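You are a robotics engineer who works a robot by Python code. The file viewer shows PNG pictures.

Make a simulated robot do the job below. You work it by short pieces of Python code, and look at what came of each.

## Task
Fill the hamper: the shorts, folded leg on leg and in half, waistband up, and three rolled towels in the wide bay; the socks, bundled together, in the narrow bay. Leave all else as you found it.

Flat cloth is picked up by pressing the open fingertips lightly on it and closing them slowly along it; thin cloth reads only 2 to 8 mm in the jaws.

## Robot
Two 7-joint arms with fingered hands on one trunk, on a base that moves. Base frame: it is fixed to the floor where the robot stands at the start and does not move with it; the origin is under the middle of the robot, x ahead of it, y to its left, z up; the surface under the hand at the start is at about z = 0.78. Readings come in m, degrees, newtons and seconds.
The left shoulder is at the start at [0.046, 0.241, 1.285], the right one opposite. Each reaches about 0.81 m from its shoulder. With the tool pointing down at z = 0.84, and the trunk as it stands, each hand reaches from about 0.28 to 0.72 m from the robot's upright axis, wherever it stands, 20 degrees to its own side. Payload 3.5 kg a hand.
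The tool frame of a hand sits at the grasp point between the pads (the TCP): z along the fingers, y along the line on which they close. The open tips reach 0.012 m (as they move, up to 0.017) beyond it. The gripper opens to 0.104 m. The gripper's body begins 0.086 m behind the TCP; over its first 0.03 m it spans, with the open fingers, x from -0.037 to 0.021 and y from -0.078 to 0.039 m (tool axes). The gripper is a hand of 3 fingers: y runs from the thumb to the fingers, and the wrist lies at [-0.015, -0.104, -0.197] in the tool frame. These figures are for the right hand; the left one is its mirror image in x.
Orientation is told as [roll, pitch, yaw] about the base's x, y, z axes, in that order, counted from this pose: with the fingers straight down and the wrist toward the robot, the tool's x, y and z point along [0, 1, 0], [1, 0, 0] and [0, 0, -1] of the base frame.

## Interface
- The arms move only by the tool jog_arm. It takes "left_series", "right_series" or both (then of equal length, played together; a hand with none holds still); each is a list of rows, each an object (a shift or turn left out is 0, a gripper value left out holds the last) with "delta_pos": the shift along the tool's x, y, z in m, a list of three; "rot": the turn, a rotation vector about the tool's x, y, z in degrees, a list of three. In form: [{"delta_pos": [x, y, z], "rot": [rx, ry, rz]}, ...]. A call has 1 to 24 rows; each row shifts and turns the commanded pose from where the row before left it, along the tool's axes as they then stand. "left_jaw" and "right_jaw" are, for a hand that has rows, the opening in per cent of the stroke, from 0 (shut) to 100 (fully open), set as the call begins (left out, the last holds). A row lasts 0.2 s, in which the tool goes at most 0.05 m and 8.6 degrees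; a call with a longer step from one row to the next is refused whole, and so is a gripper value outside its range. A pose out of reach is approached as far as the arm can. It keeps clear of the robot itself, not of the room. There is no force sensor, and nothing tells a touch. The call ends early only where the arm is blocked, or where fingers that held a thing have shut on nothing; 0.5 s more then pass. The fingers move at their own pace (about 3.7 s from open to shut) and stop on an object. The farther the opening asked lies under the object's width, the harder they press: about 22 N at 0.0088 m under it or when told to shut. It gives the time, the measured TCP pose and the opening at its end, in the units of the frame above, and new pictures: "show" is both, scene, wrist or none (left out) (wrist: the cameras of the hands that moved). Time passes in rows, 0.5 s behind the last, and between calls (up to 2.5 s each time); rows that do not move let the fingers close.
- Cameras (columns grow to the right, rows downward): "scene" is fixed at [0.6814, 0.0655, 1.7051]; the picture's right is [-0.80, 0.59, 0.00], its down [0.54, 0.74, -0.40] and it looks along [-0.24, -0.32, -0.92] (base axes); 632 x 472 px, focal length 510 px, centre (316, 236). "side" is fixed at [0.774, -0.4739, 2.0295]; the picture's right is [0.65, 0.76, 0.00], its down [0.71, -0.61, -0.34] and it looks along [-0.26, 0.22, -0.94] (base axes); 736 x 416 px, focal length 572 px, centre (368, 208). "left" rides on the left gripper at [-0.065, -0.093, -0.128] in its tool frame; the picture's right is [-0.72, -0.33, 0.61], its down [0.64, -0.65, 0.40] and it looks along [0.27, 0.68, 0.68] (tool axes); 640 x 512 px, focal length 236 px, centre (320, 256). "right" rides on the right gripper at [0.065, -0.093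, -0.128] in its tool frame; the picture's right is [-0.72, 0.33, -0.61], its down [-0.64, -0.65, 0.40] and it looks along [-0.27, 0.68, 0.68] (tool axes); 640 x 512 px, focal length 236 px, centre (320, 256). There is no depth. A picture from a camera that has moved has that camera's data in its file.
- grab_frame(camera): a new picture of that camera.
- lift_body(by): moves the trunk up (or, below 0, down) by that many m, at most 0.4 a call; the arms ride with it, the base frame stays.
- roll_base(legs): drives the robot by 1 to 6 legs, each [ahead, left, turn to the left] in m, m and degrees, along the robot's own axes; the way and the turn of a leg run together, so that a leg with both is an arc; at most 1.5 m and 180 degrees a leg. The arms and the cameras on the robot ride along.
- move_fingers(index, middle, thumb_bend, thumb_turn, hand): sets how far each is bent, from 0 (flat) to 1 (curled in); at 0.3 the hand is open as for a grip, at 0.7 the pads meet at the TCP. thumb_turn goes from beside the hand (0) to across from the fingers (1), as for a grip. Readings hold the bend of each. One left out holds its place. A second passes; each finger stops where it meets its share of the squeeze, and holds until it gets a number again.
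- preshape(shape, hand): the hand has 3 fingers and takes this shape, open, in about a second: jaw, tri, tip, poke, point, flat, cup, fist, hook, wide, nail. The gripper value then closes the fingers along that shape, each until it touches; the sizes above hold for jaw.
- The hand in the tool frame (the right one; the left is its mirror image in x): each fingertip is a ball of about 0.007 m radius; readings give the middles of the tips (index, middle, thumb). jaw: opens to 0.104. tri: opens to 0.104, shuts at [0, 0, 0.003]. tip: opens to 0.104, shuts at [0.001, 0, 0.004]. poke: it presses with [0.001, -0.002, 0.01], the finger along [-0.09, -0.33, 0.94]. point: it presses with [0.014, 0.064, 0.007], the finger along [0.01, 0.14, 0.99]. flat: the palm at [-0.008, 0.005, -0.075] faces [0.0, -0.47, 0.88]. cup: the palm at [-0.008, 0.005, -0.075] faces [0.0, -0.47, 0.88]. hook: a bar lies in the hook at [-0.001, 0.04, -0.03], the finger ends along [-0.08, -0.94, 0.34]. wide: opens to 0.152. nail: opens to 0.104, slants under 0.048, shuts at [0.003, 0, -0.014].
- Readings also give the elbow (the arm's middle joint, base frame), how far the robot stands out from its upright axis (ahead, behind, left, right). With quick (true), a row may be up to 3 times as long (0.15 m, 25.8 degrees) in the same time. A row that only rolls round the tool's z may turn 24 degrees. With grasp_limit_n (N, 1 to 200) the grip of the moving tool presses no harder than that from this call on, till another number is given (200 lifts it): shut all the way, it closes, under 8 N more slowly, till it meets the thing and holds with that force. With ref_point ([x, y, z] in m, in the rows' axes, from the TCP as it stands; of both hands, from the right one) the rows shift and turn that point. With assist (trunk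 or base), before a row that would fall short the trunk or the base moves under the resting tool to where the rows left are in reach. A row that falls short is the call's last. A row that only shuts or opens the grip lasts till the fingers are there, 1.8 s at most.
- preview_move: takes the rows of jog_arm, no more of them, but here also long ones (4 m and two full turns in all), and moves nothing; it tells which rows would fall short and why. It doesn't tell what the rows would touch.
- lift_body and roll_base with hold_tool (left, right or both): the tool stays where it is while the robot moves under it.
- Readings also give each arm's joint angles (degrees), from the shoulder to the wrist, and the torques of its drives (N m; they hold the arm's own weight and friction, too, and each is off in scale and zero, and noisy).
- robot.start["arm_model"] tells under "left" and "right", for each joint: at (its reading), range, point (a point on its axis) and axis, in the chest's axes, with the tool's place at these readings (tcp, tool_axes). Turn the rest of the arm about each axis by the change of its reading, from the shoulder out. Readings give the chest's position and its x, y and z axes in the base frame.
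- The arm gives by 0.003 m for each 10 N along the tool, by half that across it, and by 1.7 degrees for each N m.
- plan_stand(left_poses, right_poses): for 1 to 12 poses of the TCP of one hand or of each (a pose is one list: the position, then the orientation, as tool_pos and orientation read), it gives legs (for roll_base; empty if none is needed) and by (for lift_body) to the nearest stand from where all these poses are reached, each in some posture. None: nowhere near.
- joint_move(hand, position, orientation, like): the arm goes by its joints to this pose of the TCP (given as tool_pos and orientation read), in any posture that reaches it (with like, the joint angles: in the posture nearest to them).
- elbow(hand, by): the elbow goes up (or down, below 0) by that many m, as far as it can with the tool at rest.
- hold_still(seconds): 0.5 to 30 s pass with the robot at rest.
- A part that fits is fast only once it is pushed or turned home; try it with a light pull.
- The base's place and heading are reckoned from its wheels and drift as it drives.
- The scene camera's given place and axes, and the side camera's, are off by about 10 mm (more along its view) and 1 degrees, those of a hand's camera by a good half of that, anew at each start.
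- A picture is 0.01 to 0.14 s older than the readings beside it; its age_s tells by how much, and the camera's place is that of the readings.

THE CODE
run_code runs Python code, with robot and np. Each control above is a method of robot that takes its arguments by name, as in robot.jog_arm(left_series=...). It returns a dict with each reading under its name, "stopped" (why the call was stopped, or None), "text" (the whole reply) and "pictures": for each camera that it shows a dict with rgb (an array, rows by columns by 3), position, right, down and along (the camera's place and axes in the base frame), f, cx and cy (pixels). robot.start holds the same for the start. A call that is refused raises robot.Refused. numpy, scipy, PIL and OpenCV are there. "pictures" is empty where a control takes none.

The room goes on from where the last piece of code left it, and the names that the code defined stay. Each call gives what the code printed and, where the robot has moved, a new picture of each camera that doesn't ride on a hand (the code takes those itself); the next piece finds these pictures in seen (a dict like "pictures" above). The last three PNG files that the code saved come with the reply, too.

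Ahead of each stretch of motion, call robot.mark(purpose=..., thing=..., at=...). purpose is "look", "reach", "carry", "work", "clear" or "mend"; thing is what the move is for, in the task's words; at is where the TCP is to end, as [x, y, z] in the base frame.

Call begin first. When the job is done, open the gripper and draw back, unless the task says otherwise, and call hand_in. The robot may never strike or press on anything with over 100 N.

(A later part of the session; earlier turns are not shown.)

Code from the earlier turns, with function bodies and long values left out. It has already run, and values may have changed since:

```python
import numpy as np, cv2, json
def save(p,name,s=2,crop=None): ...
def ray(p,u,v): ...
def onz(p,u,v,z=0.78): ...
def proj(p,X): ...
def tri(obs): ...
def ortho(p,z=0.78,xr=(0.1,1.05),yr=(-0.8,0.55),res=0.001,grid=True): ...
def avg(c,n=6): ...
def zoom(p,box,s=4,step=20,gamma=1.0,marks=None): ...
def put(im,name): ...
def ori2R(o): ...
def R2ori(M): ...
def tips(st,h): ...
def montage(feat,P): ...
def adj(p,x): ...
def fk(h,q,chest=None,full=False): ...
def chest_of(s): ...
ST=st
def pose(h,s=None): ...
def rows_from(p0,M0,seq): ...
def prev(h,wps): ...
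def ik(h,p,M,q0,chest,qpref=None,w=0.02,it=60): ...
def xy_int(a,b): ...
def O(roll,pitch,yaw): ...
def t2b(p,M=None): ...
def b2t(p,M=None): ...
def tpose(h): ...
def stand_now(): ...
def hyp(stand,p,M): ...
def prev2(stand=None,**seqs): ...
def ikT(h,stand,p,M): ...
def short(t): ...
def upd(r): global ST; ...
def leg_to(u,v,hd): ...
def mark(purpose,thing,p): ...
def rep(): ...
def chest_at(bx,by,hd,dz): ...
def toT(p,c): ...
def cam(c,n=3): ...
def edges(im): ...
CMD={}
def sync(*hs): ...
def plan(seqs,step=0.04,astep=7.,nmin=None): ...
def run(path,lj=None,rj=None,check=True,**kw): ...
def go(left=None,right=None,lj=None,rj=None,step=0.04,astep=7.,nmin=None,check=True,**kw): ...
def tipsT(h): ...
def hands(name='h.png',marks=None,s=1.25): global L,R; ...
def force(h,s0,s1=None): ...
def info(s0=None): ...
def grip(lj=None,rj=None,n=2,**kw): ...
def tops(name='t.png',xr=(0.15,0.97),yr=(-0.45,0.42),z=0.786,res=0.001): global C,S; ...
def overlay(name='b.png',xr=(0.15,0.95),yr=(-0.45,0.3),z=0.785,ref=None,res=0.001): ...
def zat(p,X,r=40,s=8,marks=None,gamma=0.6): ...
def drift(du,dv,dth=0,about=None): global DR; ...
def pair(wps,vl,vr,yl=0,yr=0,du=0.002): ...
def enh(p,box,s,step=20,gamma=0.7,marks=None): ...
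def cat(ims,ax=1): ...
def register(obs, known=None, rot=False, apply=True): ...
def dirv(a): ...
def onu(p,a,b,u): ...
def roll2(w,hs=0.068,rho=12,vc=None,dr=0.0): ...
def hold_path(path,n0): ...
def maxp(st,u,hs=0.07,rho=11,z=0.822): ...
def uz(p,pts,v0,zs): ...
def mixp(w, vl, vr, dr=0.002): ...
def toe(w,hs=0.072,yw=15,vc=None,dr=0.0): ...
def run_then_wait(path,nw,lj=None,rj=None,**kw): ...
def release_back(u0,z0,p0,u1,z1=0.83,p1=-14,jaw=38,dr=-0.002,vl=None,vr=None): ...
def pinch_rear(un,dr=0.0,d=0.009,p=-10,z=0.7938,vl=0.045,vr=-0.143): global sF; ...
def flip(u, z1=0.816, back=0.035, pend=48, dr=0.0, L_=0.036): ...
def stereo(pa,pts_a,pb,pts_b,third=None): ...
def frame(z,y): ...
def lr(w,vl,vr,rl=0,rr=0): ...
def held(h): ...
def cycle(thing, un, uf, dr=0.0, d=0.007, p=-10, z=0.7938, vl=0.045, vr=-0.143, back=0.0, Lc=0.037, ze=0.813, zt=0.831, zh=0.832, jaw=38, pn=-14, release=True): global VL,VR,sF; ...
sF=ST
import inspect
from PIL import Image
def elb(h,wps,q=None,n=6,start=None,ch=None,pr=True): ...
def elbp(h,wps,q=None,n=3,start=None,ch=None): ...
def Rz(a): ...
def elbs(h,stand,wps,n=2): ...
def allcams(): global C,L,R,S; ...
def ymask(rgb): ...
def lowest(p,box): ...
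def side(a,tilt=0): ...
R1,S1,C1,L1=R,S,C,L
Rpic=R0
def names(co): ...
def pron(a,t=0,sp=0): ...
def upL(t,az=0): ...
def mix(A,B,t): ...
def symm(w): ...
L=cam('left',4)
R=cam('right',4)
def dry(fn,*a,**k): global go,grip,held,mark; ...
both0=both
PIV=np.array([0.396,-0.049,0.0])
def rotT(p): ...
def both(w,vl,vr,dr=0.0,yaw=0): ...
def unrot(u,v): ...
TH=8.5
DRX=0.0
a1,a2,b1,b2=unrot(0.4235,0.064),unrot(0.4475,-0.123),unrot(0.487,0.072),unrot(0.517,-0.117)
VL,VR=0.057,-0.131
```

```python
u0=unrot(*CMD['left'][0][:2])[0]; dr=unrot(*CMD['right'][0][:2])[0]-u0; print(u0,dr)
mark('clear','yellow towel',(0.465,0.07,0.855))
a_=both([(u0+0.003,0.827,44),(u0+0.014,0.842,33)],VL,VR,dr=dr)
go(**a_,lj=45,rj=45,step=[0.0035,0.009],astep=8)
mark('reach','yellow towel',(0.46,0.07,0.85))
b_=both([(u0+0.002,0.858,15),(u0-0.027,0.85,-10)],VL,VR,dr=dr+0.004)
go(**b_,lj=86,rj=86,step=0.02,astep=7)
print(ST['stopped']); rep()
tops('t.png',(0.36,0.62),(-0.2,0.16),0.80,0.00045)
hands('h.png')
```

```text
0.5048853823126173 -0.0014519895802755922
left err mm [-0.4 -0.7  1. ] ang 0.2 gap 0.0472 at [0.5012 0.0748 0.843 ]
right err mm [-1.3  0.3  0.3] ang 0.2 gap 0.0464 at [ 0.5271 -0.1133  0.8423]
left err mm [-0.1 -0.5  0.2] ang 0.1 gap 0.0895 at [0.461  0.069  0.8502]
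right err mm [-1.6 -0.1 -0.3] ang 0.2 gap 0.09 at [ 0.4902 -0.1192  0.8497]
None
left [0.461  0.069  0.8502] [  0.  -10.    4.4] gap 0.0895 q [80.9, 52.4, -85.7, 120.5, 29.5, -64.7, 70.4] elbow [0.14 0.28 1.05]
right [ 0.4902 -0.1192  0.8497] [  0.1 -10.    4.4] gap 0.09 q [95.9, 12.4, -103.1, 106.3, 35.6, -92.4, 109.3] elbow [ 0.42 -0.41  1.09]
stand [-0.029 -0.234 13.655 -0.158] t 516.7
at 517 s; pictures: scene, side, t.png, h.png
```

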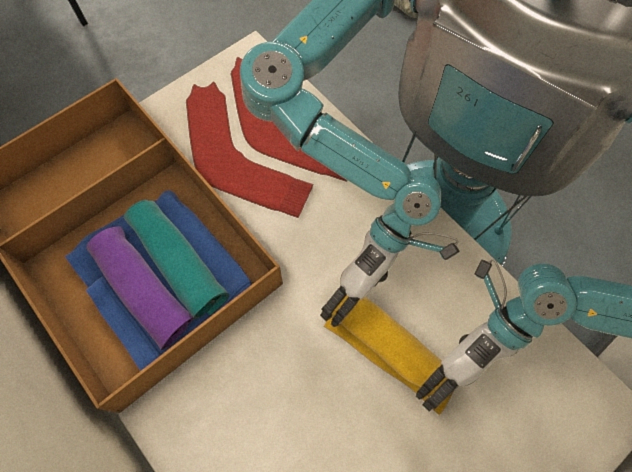

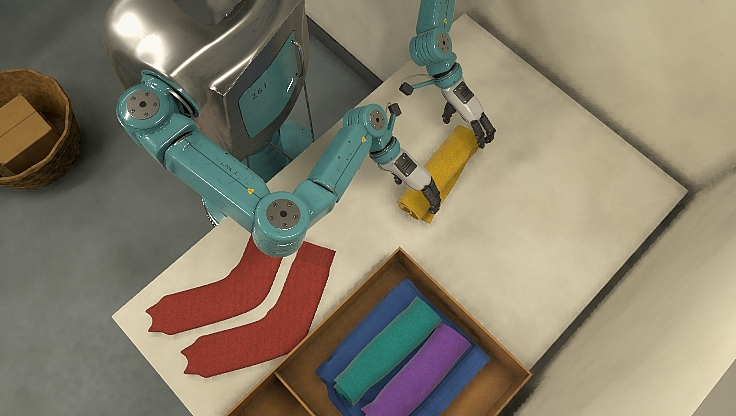

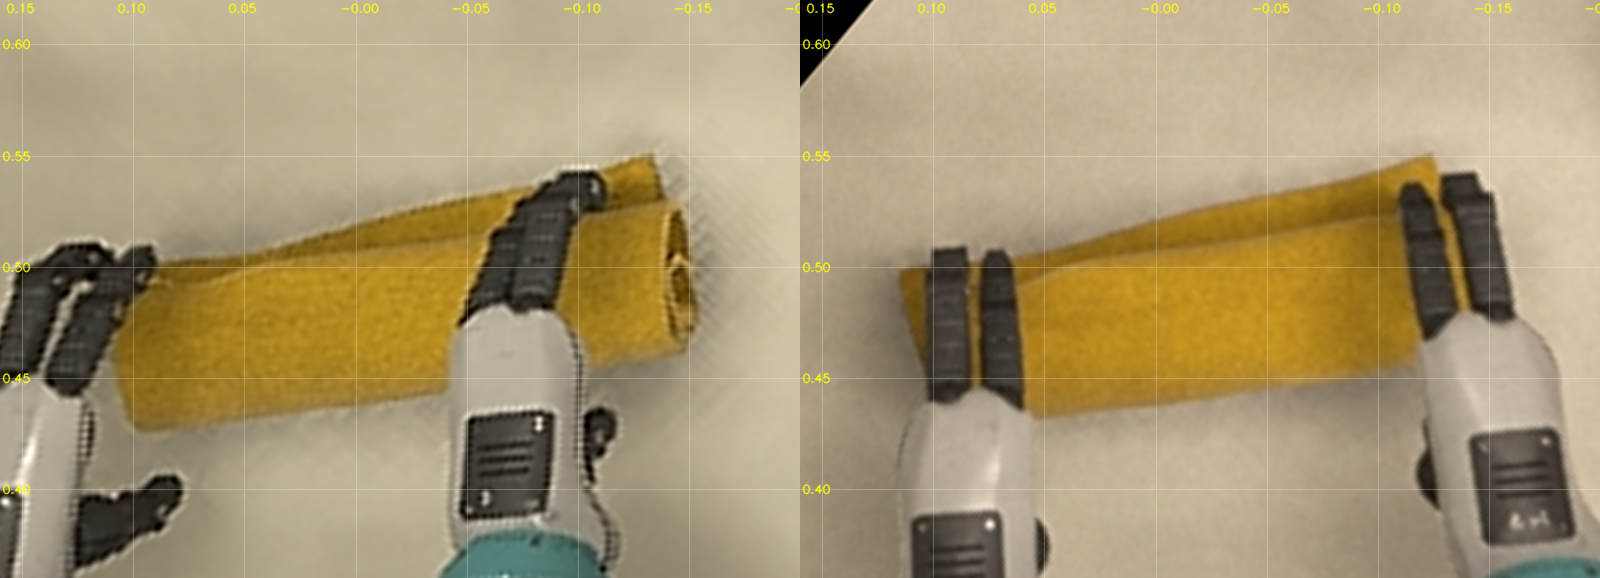

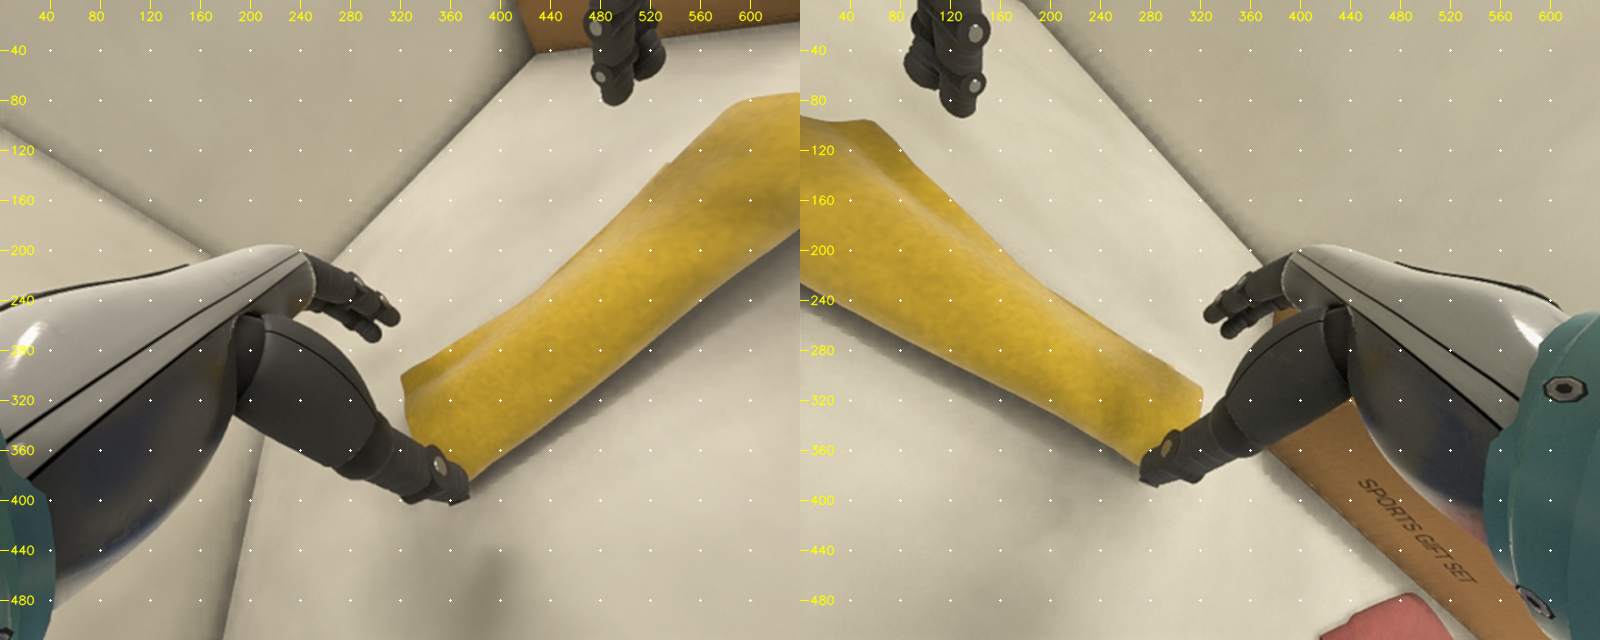

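```python
both=both0
PL=np.array((0.4565,0.064,0.7945)); PR=np.array((0.4935,-0.121,0.7945))
ML_,MR_=O(0,-1,7),O(0,-1,7)
mark('reach','yellow towel',PL)
go(left=[(PL+[0.004,0.002,0.03],O(0,-4,6)),(PL+[0.001,0,0.01],ML_),(PL,ML_)],right=[(PR+[0.002,0,0.03],O(0,-4,6)),(PR+[0,0,0.01],MR_),(PR,MR_)],lj=72,rj=72,step=[0.012,0.012,0.007])
info(sF)
hands('a.png')
grip(20,20,n=1); info(sF)
mark('carry','yellow towel',(0.475,0.06,0.89))
go(left=[(PL+[0.004,0,0.02],ML_),((0.48,0.055,0.885),O(0,-3,4))],right=[(PR+[0.001,0,0.02],MR_),((0.497,-0.133,0.885),O(0,-3,4))],step=[0.01,0.025])
print(ST['stopped']); rep()
hands('h.png')
```

```text
left err mm [ 0.5 -0.3  0.6] ang 0.2 gap 0.0782 at [0.457  0.0637 0.7951]
right err mm [-1.4 -0.1  0.2] ang 0.4 gap 0.0768 at [ 0.4921 -0.1211  0.7947]
left tips [[-0.0065, 0.0443, 0.0044], [0.0112, 0.0449, 0.0041], [-0.0007, -0.0468, 0.0038]] bend [0.41, 0.41, 0.39, 0.99] tipz [0.7846 0.7849 0.7833] F [ 0.7 -0.1 -2.2]
right tips [[0.0055, 0.0442, 0.0047], [-0.0108, 0.0445, 0.005], [0.0001, -0.0451, 0.0022]] bend [0.41, 0.41, 0.4, 0.99] tipz [0.7838 0.7836 0.7846] F [-0.6 -0.6  0.4]
gaps 0.0179 0.0175 dt 1.8 z 0.796 0.7959
left tips [[-0.0055, 0.0109, 0.002], [0.01, 0.0112, 0.0034], [-0.0028, -0.0152, 0.0006]] bend [0.69, 0.68, 0.61, 1.0] tipz [0.7873 0.7858 0.7881] F [ 2. -2. -1.]
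right tips [[0.0065, 0.0109, 0.0026], [-0.0114, 0.0131, 0.0028], [0.0005, -0.0154, 0.002]] bend [0.69, 0.67, 0.62, 1.0] tipz [0.7865 0.7864 0.7866] F [-0.3  2.2  1.4]
left err mm [ 0.3 -0.8  1.3] ang 0.3 gap 0.0124 at [0.4803 0.0542 0.8863]
right err mm [-1.6 -0.  -0.4] ang 0.2 gap 0.0137 at [ 0.4954 -0.133   0.8846]
None
left [0.4803 0.0542 0.8863] [-0.1 -2.7  4.1] gap 0.0124 q [88.4, 45.9, -82.7, 113.5, 46.3, -70.9, 62.4] elbow [0.18 0.27 1.08]
right [ 0.4954 -0.133   0.8846] [ 0.1 -2.8  4. ] gap 0.0137 q [100.2, 16.6, -97.5, 106.5, 47.5, -90.8, 102.5] elbow [ 0.42 -0.43  1.11]
stand [-0.029 -0.234 13.655 -0.158] t 521.6
at 522 s; pictures: scene, side, a.png, h.png
```

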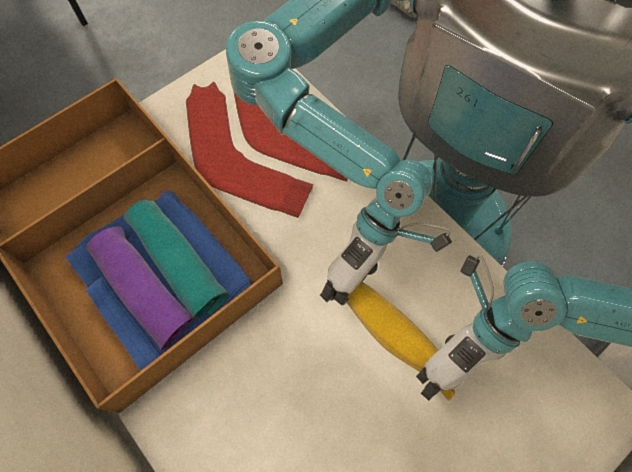

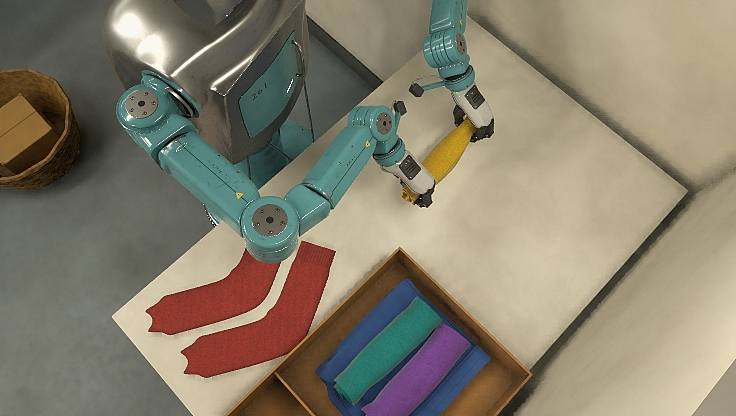

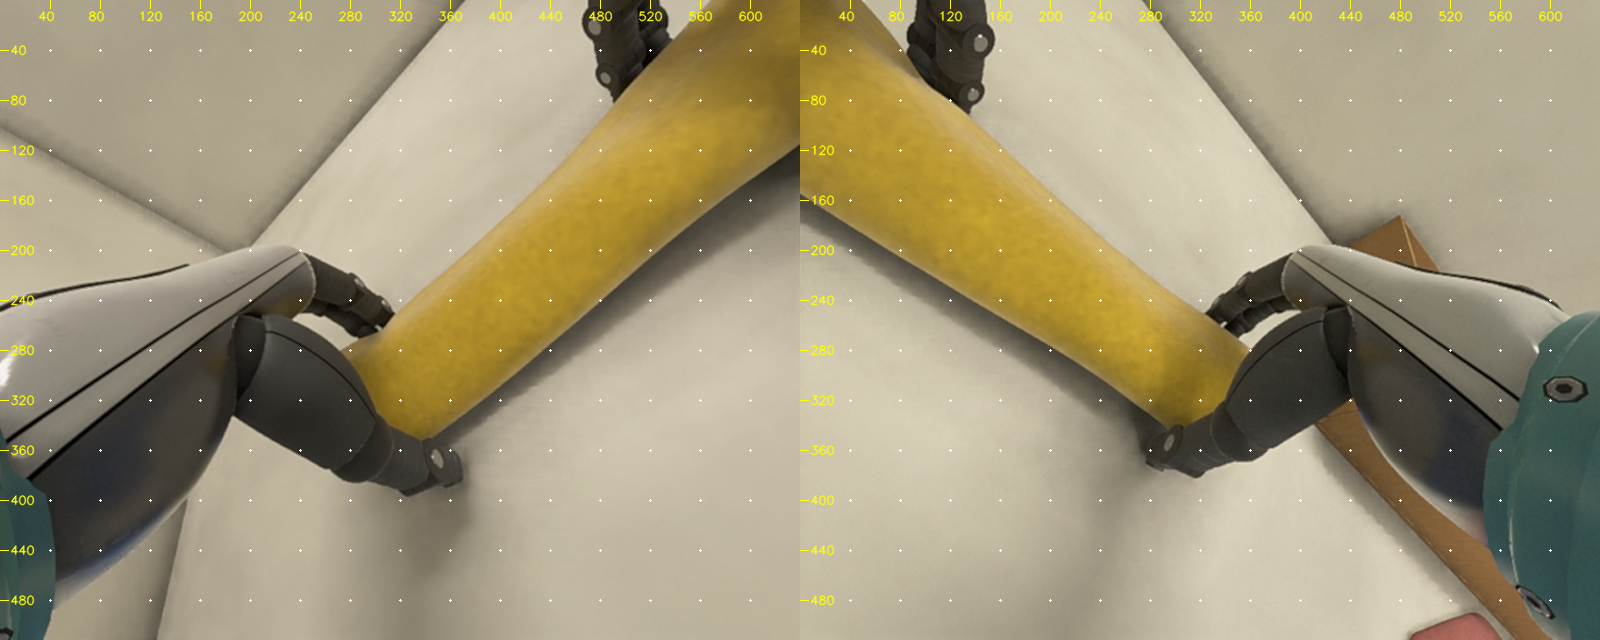

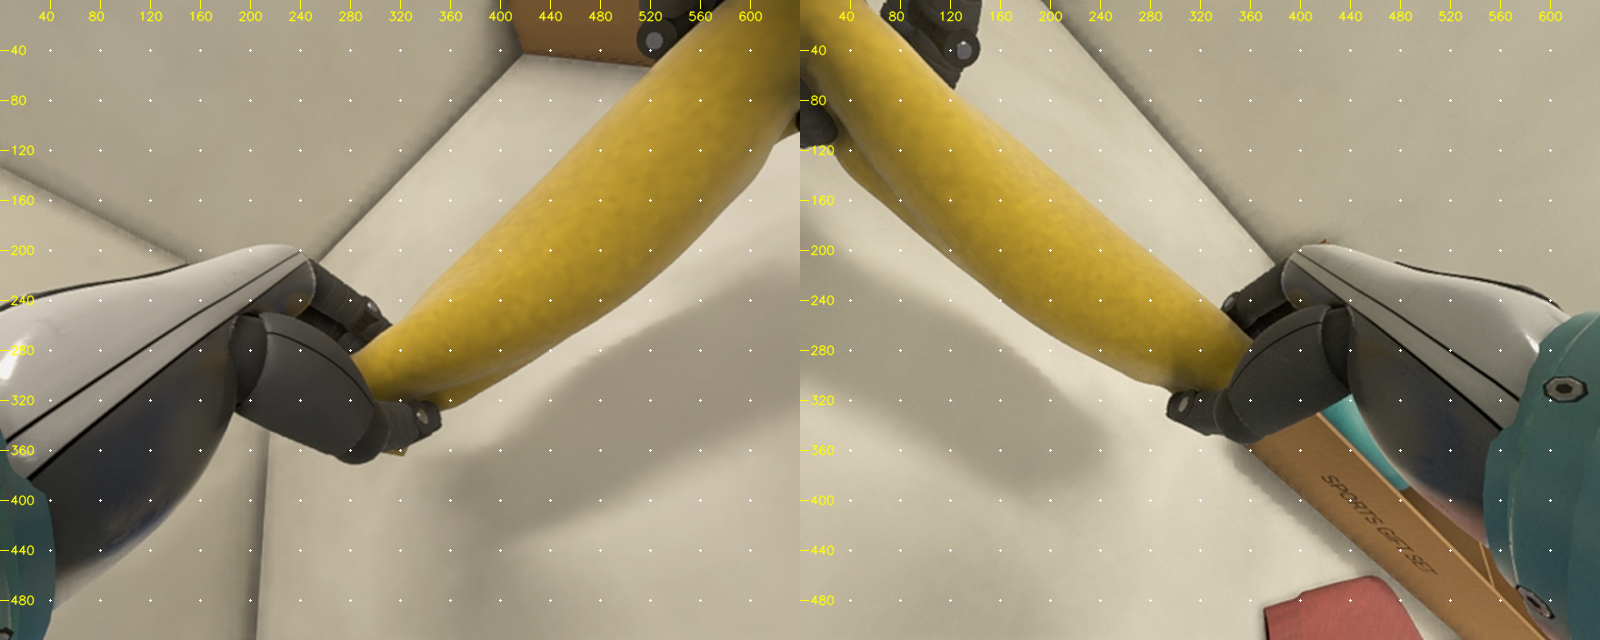

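```python
def pre(stand,p,M):
    s0=stand_now(); Rr_=Rz(stand[2]-s0[2]); o0=np.array([s0[0],s0[1],0]); o1=np.array([stand[0],stand[1],0])
    return Rr_.T@(np.array(p)-o1)+o0, Rr_.T@M
HS_=(0.033,-0.28,-7.5)
pl=pre(HS_,(0.612,-0.305,0.945),O(0,2,0)); pr=pre(HS_,(0.612,-0.493,0.945),O(0,2,0))
print(pl[0],pr[0]); elbp('left',[pl],n=2)
mark('carry','yellow towel',(0.612,-0.305,0.945))
go(left=[((0.495,0.02,0.93),O(0,-1,10)),pl],right=[((0.53,-0.165,0.93),O(0,-1,10)),pr],step=0.03)
upd(robot.roll_base(legs=[leg_to(*HS_)])); sync(); print(ST['stopped']); rep()
tops('t.png',(0.5,0.95),(-0.65,-0.2),0.82,0.0006)
hands('h.png')
```

```text
[ 0.51998216 -0.04817614  0.945     ] [ 0.58783088 -0.22350598  0.945     ]
[0.5   0.003 0.915] err 0.0002 q [ 92.  33. -81. 108.  48. -84.  72.] elb [0.229 0.221 1.085] wr [ 0.393 -0.004  1.111]
[ 0.52  -0.048  0.945] err 0.0000 q [ 96.  19. -80.  96.  51. -94.  80.] elb [0.272 0.162 1.103] wr [ 0.424 -0.069  1.146]
left err mm [ 0.4 -0.4  1.6] ang 0.3 gap 0.0124 at [ 0.5204 -0.0486  0.9466]
right err mm [-1.4 -0.1 -0.4] ang 0.2 gap 0.0133 at [ 0.5865 -0.2236  0.9446]
None
left [ 0.6132 -0.3041  0.9462] [-0.1  1.7 -0. ] gap 0.0125 q [97.3, 19.3, -80.8, 96.5, 51.9, -93.2, 80.4] elbow [ 0.46 -0.02  1.11]
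right [ 0.6115 -0.4915  0.9449] [ 0.1  2.1 -0. ] gap 0.0133 q [106.0, 36.8, -92.2, 99.3, 64.0, -70.8, 60.4] elbow [ 0.33 -0.72  1.14]
stand [ 0.039 -0.276 -6.945 -0.157] t 525.2
at 525 s; pictures: scene, side, t.png, h.png
```

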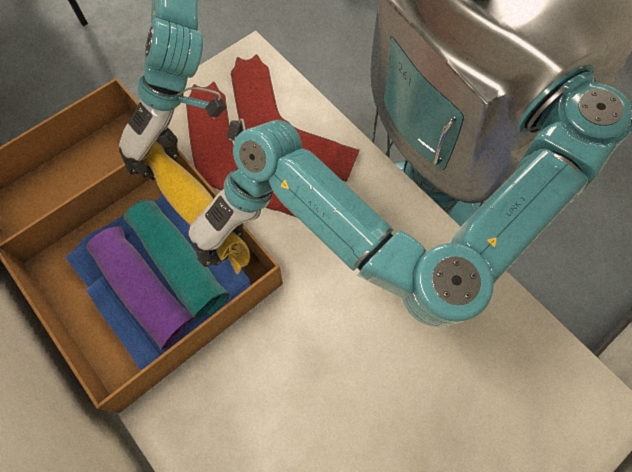

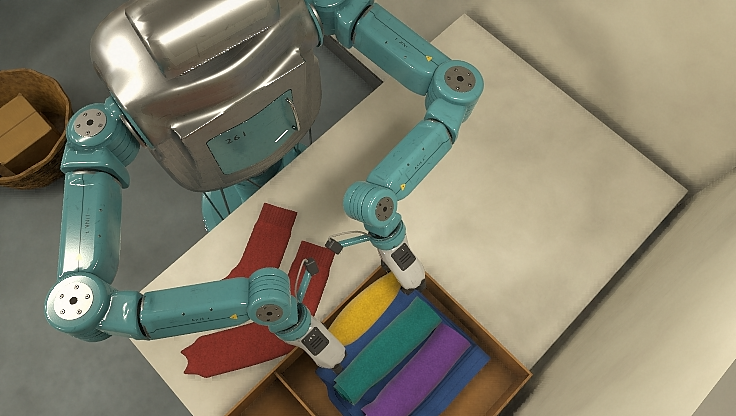

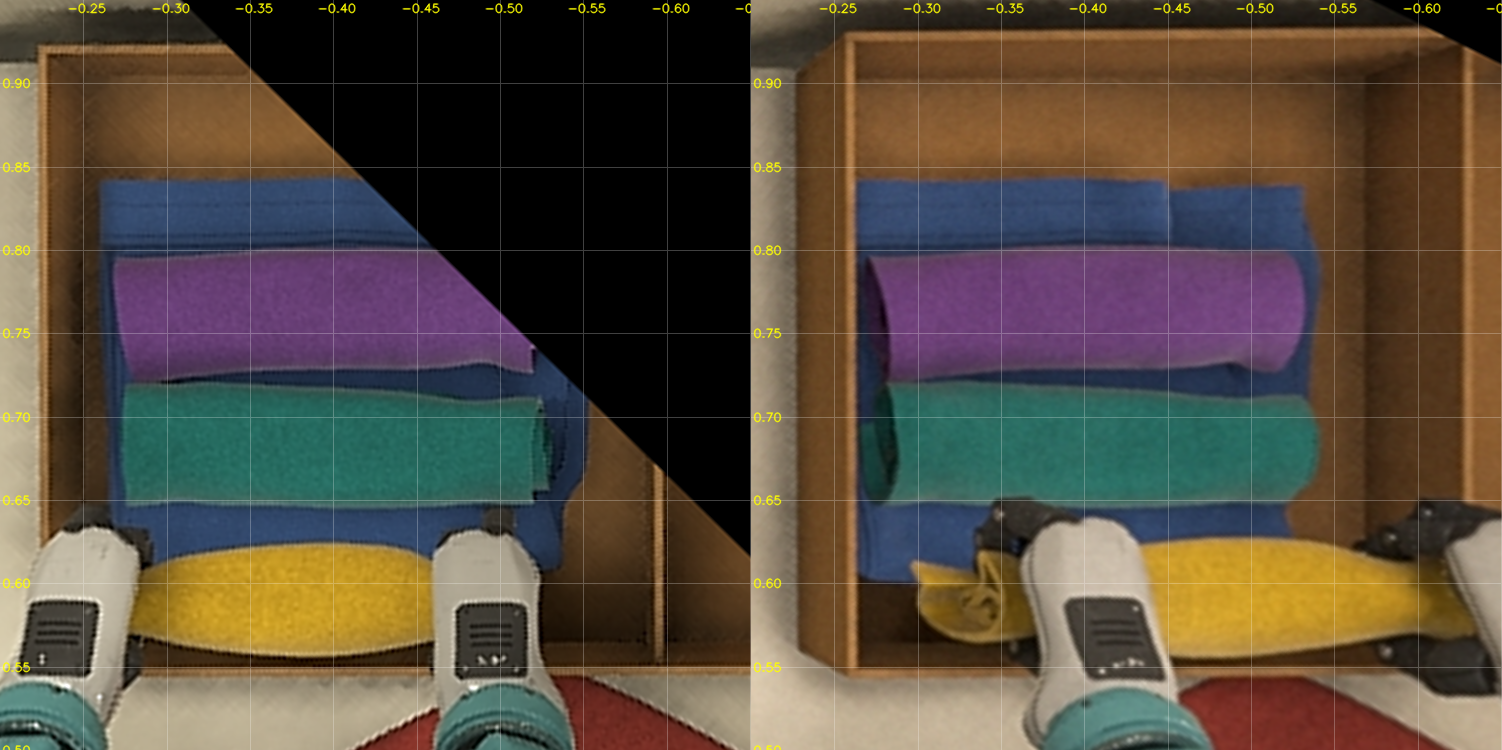

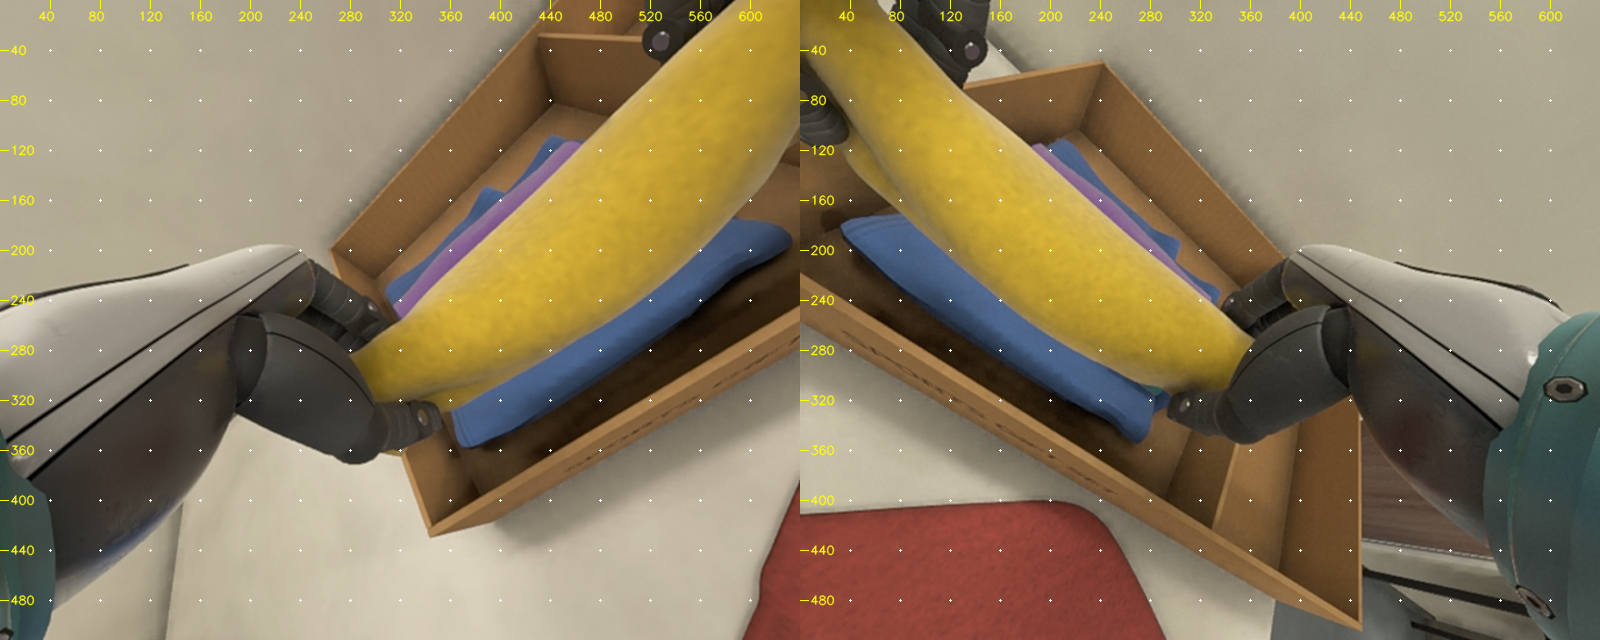

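```python
print(np.round(onz(L,344,429,0.88),4),np.round(onz(R,449,503,0.88),4),np.round(onz(L,265,200,0.88),4),np.round(onz(R,242,50,0.88),4))
VL,VR=-0.306,-0.494
mark('carry','yellow towel',(0.617,VL,0.821))
go(left=[((0.617,VL,0.87),O(0,7,0)),((0.617,VL,0.822),O(0,8,0))],right=[((0.618,VR,0.866),O(0,7,0)),((0.618,VR,0.816),O(0,8,0))],step=[0.025,0.012])
print(ST['stopped']); info(sF)
hands('h.png')
C=cam('scene',3); Image.fromarray(enh(C,(110,130,290,340),4,step=20)).save('ya.png')
```

```text
[ 0.5554 -0.2413  0.88  ] [ 0.5594 -0.7721  0.88  ] [ 0.9055 -0.2455  0.88  ] [ 0.9117 -0.2414  0.88  ]
left err mm [-0.6 -0.1  0.4] ang 0.2 gap 0.0125 at [ 0.6164 -0.3061  0.8224]
right err mm [ 0.1 -0.2 -0.3] ang 0.2 gap 0.0132 at [ 0.6181 -0.4942  0.8157]
None
left tips [[-0.0053, 0.0101, 0.0032], [0.0114, 0.0101, 0.0046], [-0.001, -0.0212, 0.0029]] bend [0.67, 0.67, 0.6, 1.0] tipz [0.8108 0.8094 0.8155] F [ 2.3 -1.8 -6. ]
right tips [[0.007, 0.0103, 0.0039], [-0.0108, 0.0108, 0.0041], [0.0003, -0.0194, 0.0032]] bend [0.67, 0.67, 0.62, 1.0] tipz [0.8034 0.8032 0.8082] F [ 0.7  0.6 -3.4]
at 528 s; pictures: scene, side, h.png, ya.png
```

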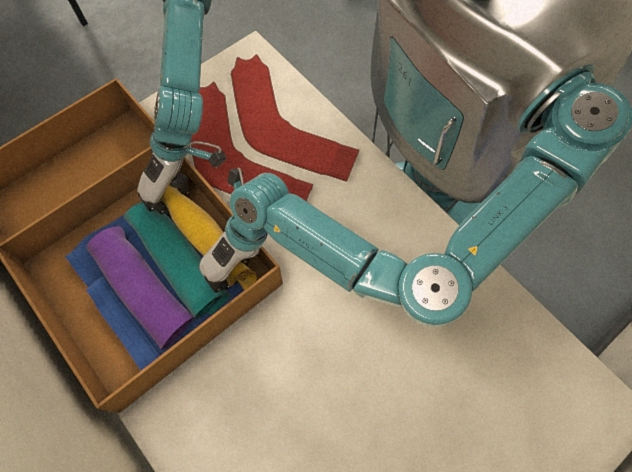

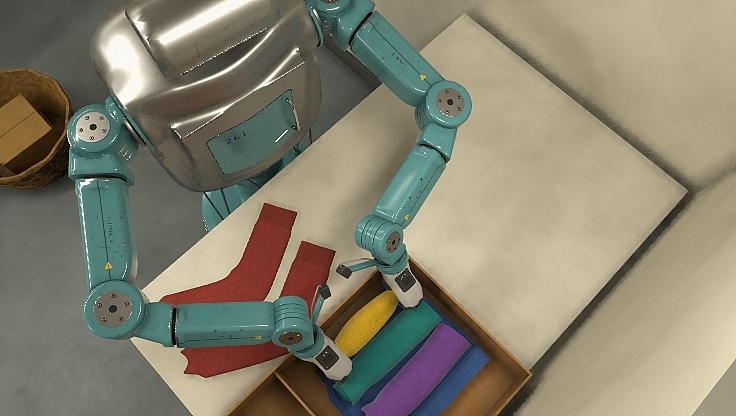

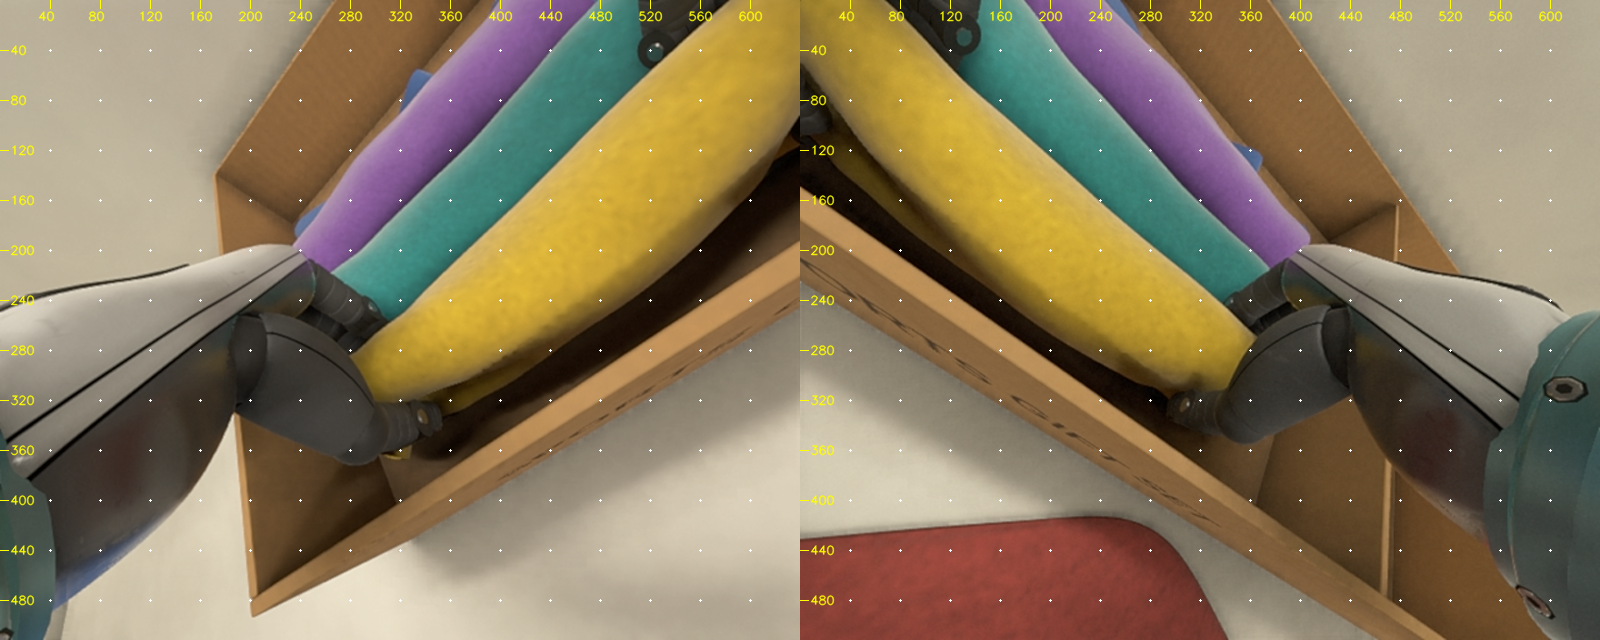

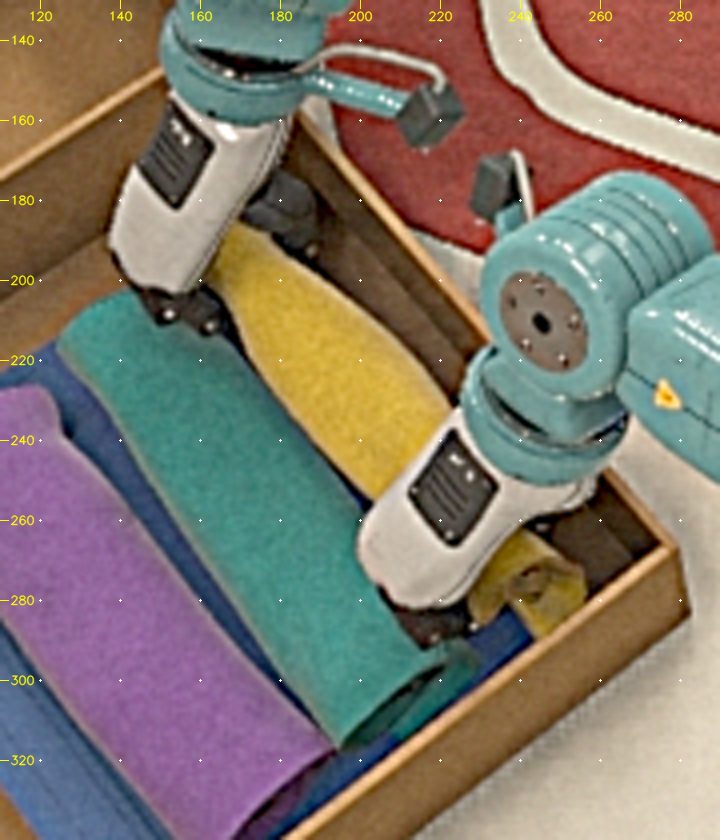

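```python
mark('clear','yellow towel',(0.625,VL,0.93))
go(left=[((0.619,VL,0.826),O(0,9,0)),((0.623,VL,0.84),O(0,10,0)),((0.628,VL,0.875),O(0,8,0)),((0.62,VL,0.93),O(0,2,0))],
   right=[((0.620,VR,0.820),O(0,9,0)),((0.624,VR,0.835),O(0,10,0)),((0.629,VR,0.872),O(0,8,0)),((0.62,VR,0.93),O(0,2,0))],lj=60,rj=60,step=[0.0011,0.0045,0.012,0.025])
print(ST['stopped']); info(sF)
hands('h.png')
C=cam('scene',4); S=cam('side',4); Image.fromarray(cat([enh(C,(60,130,290,380),3.2,step=20),enh(S,(300,250,500,416),4.82,step=20)])).save('ya.png')
```

```text
left err mm [-0.4  0.3 -0.1] ang 0.2 gap 0.0618 at [ 0.6196 -0.3057  0.9299]
right err mm [ 0.3 -0.4 -0.7] ang 0.2 gap 0.0638 at [ 0.6203 -0.4944  0.9293]
None
left tips [[-0.0054, 0.038, 0.004], [0.0104, 0.0375, 0.0039], [0.0005, -0.039, 0.003]] bend [0.46, 0.46, 0.46, 1.0] tipz [0.9176 0.9177 0.9213] F [ 2.  -0.8 -5.5]
right tips [[0.0053, 0.0386, 0.0036], [-0.0111, 0.0381, 0.0041], [-0.0001, -0.0389, 0.0028]] bend [0.46, 0.46, 0.45, 1.0] tipz [0.9173 0.9169 0.9209] F [ 0.  -0.2 -3.5]
at 531 s; pictures: scene, side, h.png, ya.png
```

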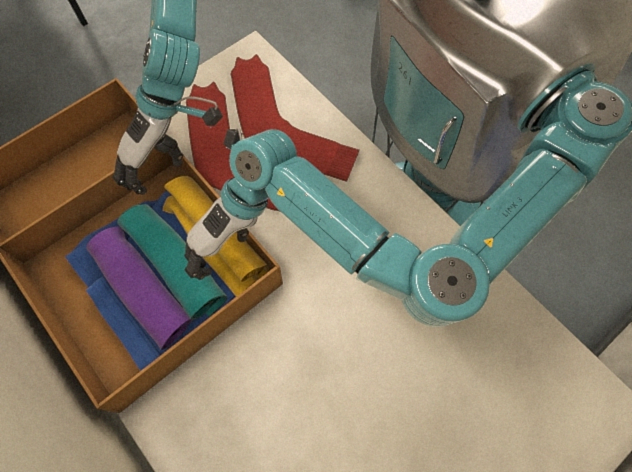

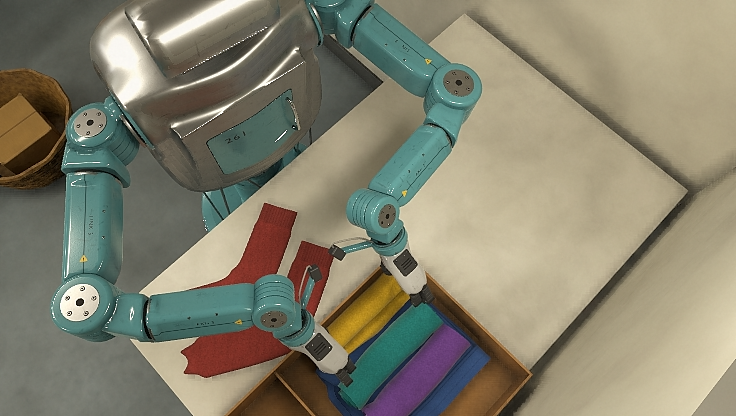

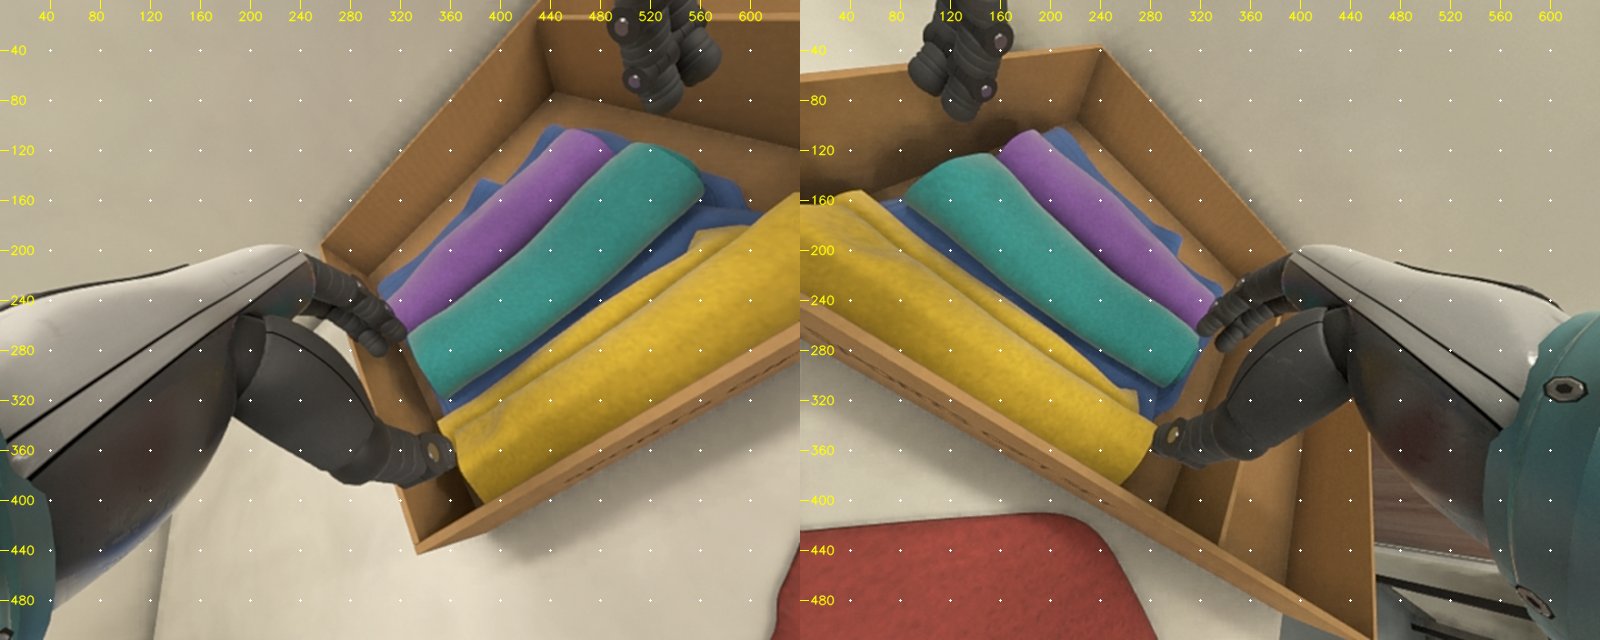

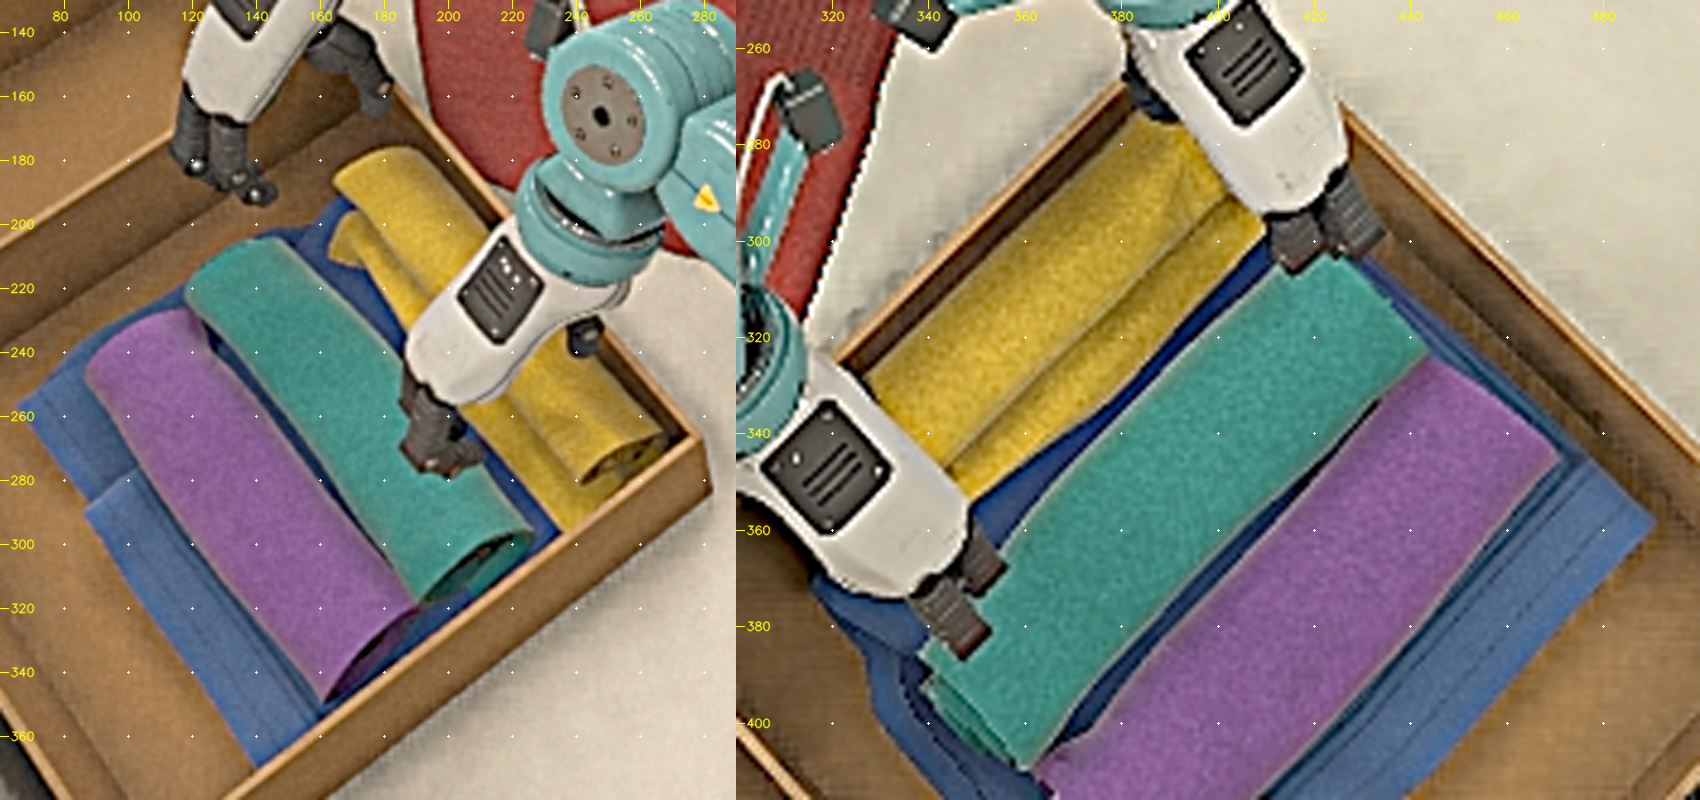

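```python
C=cam('scene',10); S=cam('side',6)
Image.fromarray(cat([enh(C,(215,240,280,305),12,step=10,gamma=0.6),enh(C,(145,165,215,230),12,step=10,gamma=0.7)])).save('ya.png')
tops('t.png',(0.53,0.86),(-0.6,-0.22),0.82,0.0005)
print('tail L',tri([(L,350,338),(R,50,152)]),'tail R',tri([(L,556,184),(R,268,313)]))
```

```text
tail L (array([ 0.6403498 , -0.25902037,  0.81398061]), [0.0008, 0.0008]) tail R (array([ 0.64607138, -0.50284222,  0.80719442]), [0.0006, 0.0006])
at 531 s; pictures: ya.png, t.png
```

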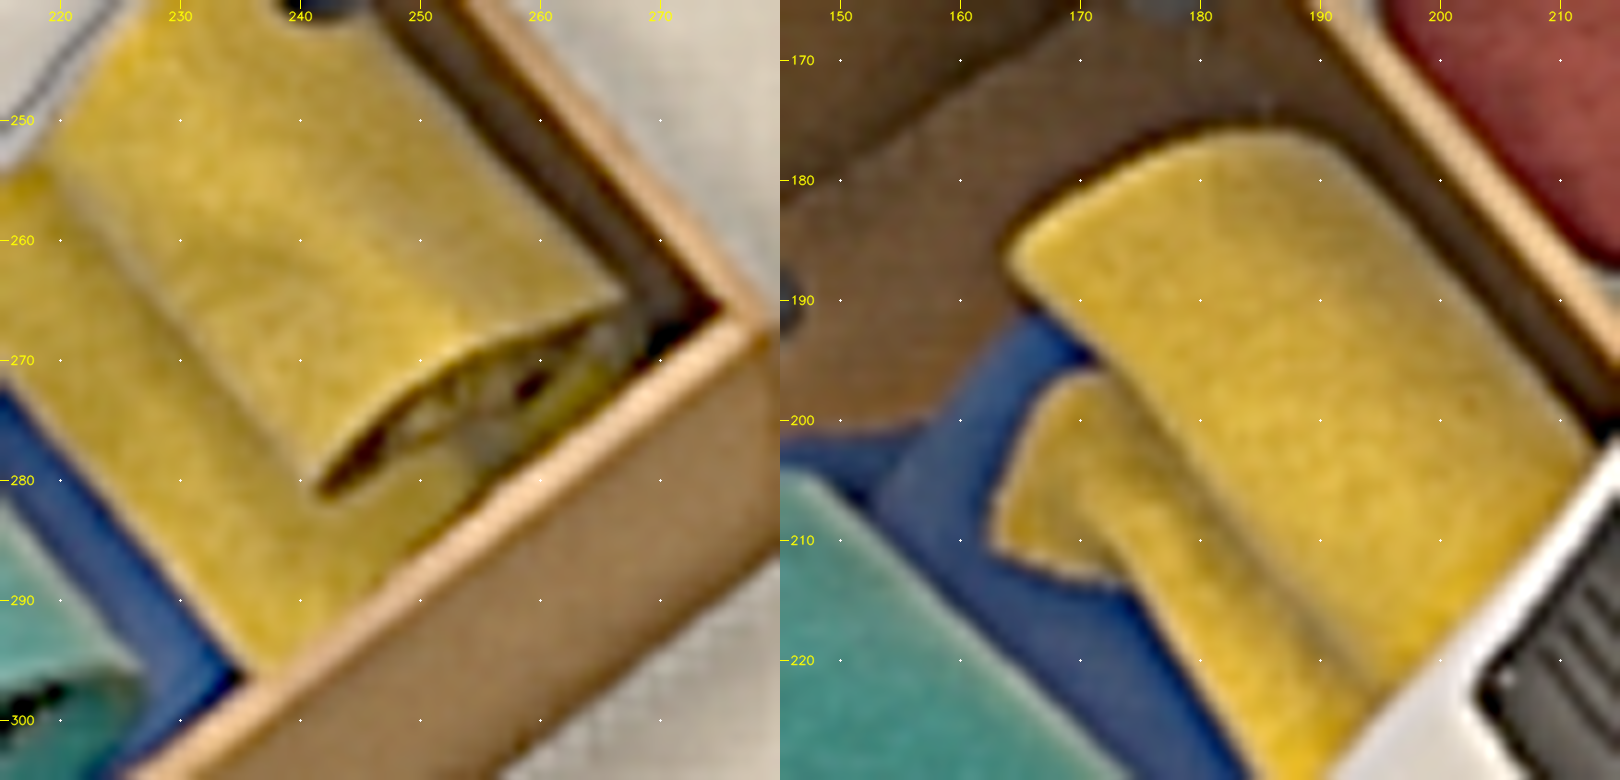

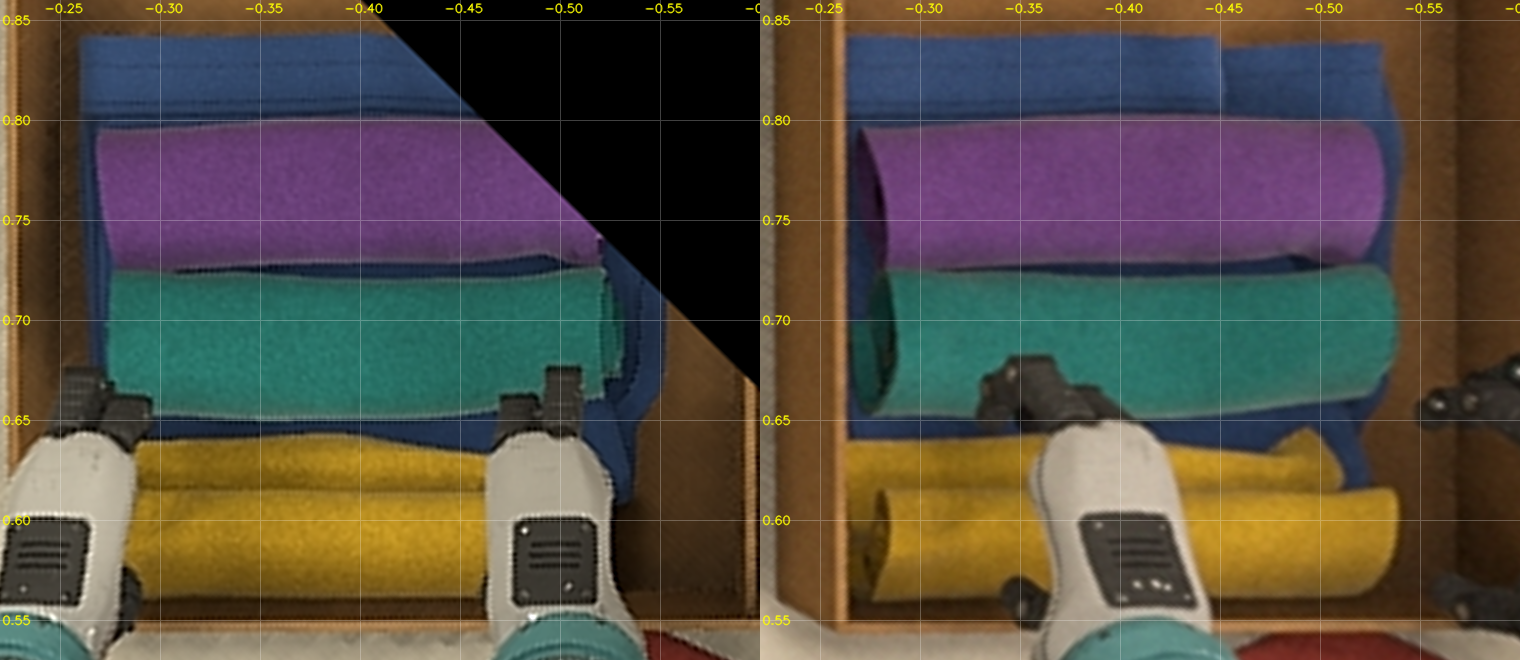

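```python
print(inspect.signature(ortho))
im1=ortho(C1,(0.2,0.6),(-0.8,-0.28),0.786,0.0006) if True else None
im2=ortho(S1,(0.2,0.6),(-0.8,-0.28),0.786,0.0006)
im3=ortho(S,(0.2,0.6),(-0.8,-0.28),0.786,0.0006)
im4=ortho(C,(0.2,0.6),(-0.8,-0.28),0.786,0.0006)
print(type(im1))
Image.fromarray(cat([im1,im2])).save('ya.png'); Image.fromarray(cat([im4,im3])).save('yb.png')
```

```text
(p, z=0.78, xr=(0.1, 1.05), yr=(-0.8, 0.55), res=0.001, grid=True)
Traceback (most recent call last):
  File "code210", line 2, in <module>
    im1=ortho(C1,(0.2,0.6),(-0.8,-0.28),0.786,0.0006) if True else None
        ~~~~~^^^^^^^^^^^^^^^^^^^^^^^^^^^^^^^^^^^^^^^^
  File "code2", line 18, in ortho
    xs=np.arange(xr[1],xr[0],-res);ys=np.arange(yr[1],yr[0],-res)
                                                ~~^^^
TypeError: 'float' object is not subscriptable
at 531 s; pictures: none, as the robot has not moved
```

```python
kw=dict(z=0.786,xr=(0.2,0.6),yr=(-0.8,-0.28),res=0.0006)
Image.fromarray(cat([np.asarray(ortho(C1,**kw)),np.asarray(ortho(S1,**kw))])).save('ya.png')
Image.fromarray(cat([np.asarray(ortho(C,**kw)),np.asarray(ortho(S,**kw))])).save('yb.png')
Image.fromarray(enh(Rpic,(0,0,640,512),1.5,step=80)).save('yc.png') if False else None
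```

```text
at 531 s; pictures: ya.png, yb.png
```

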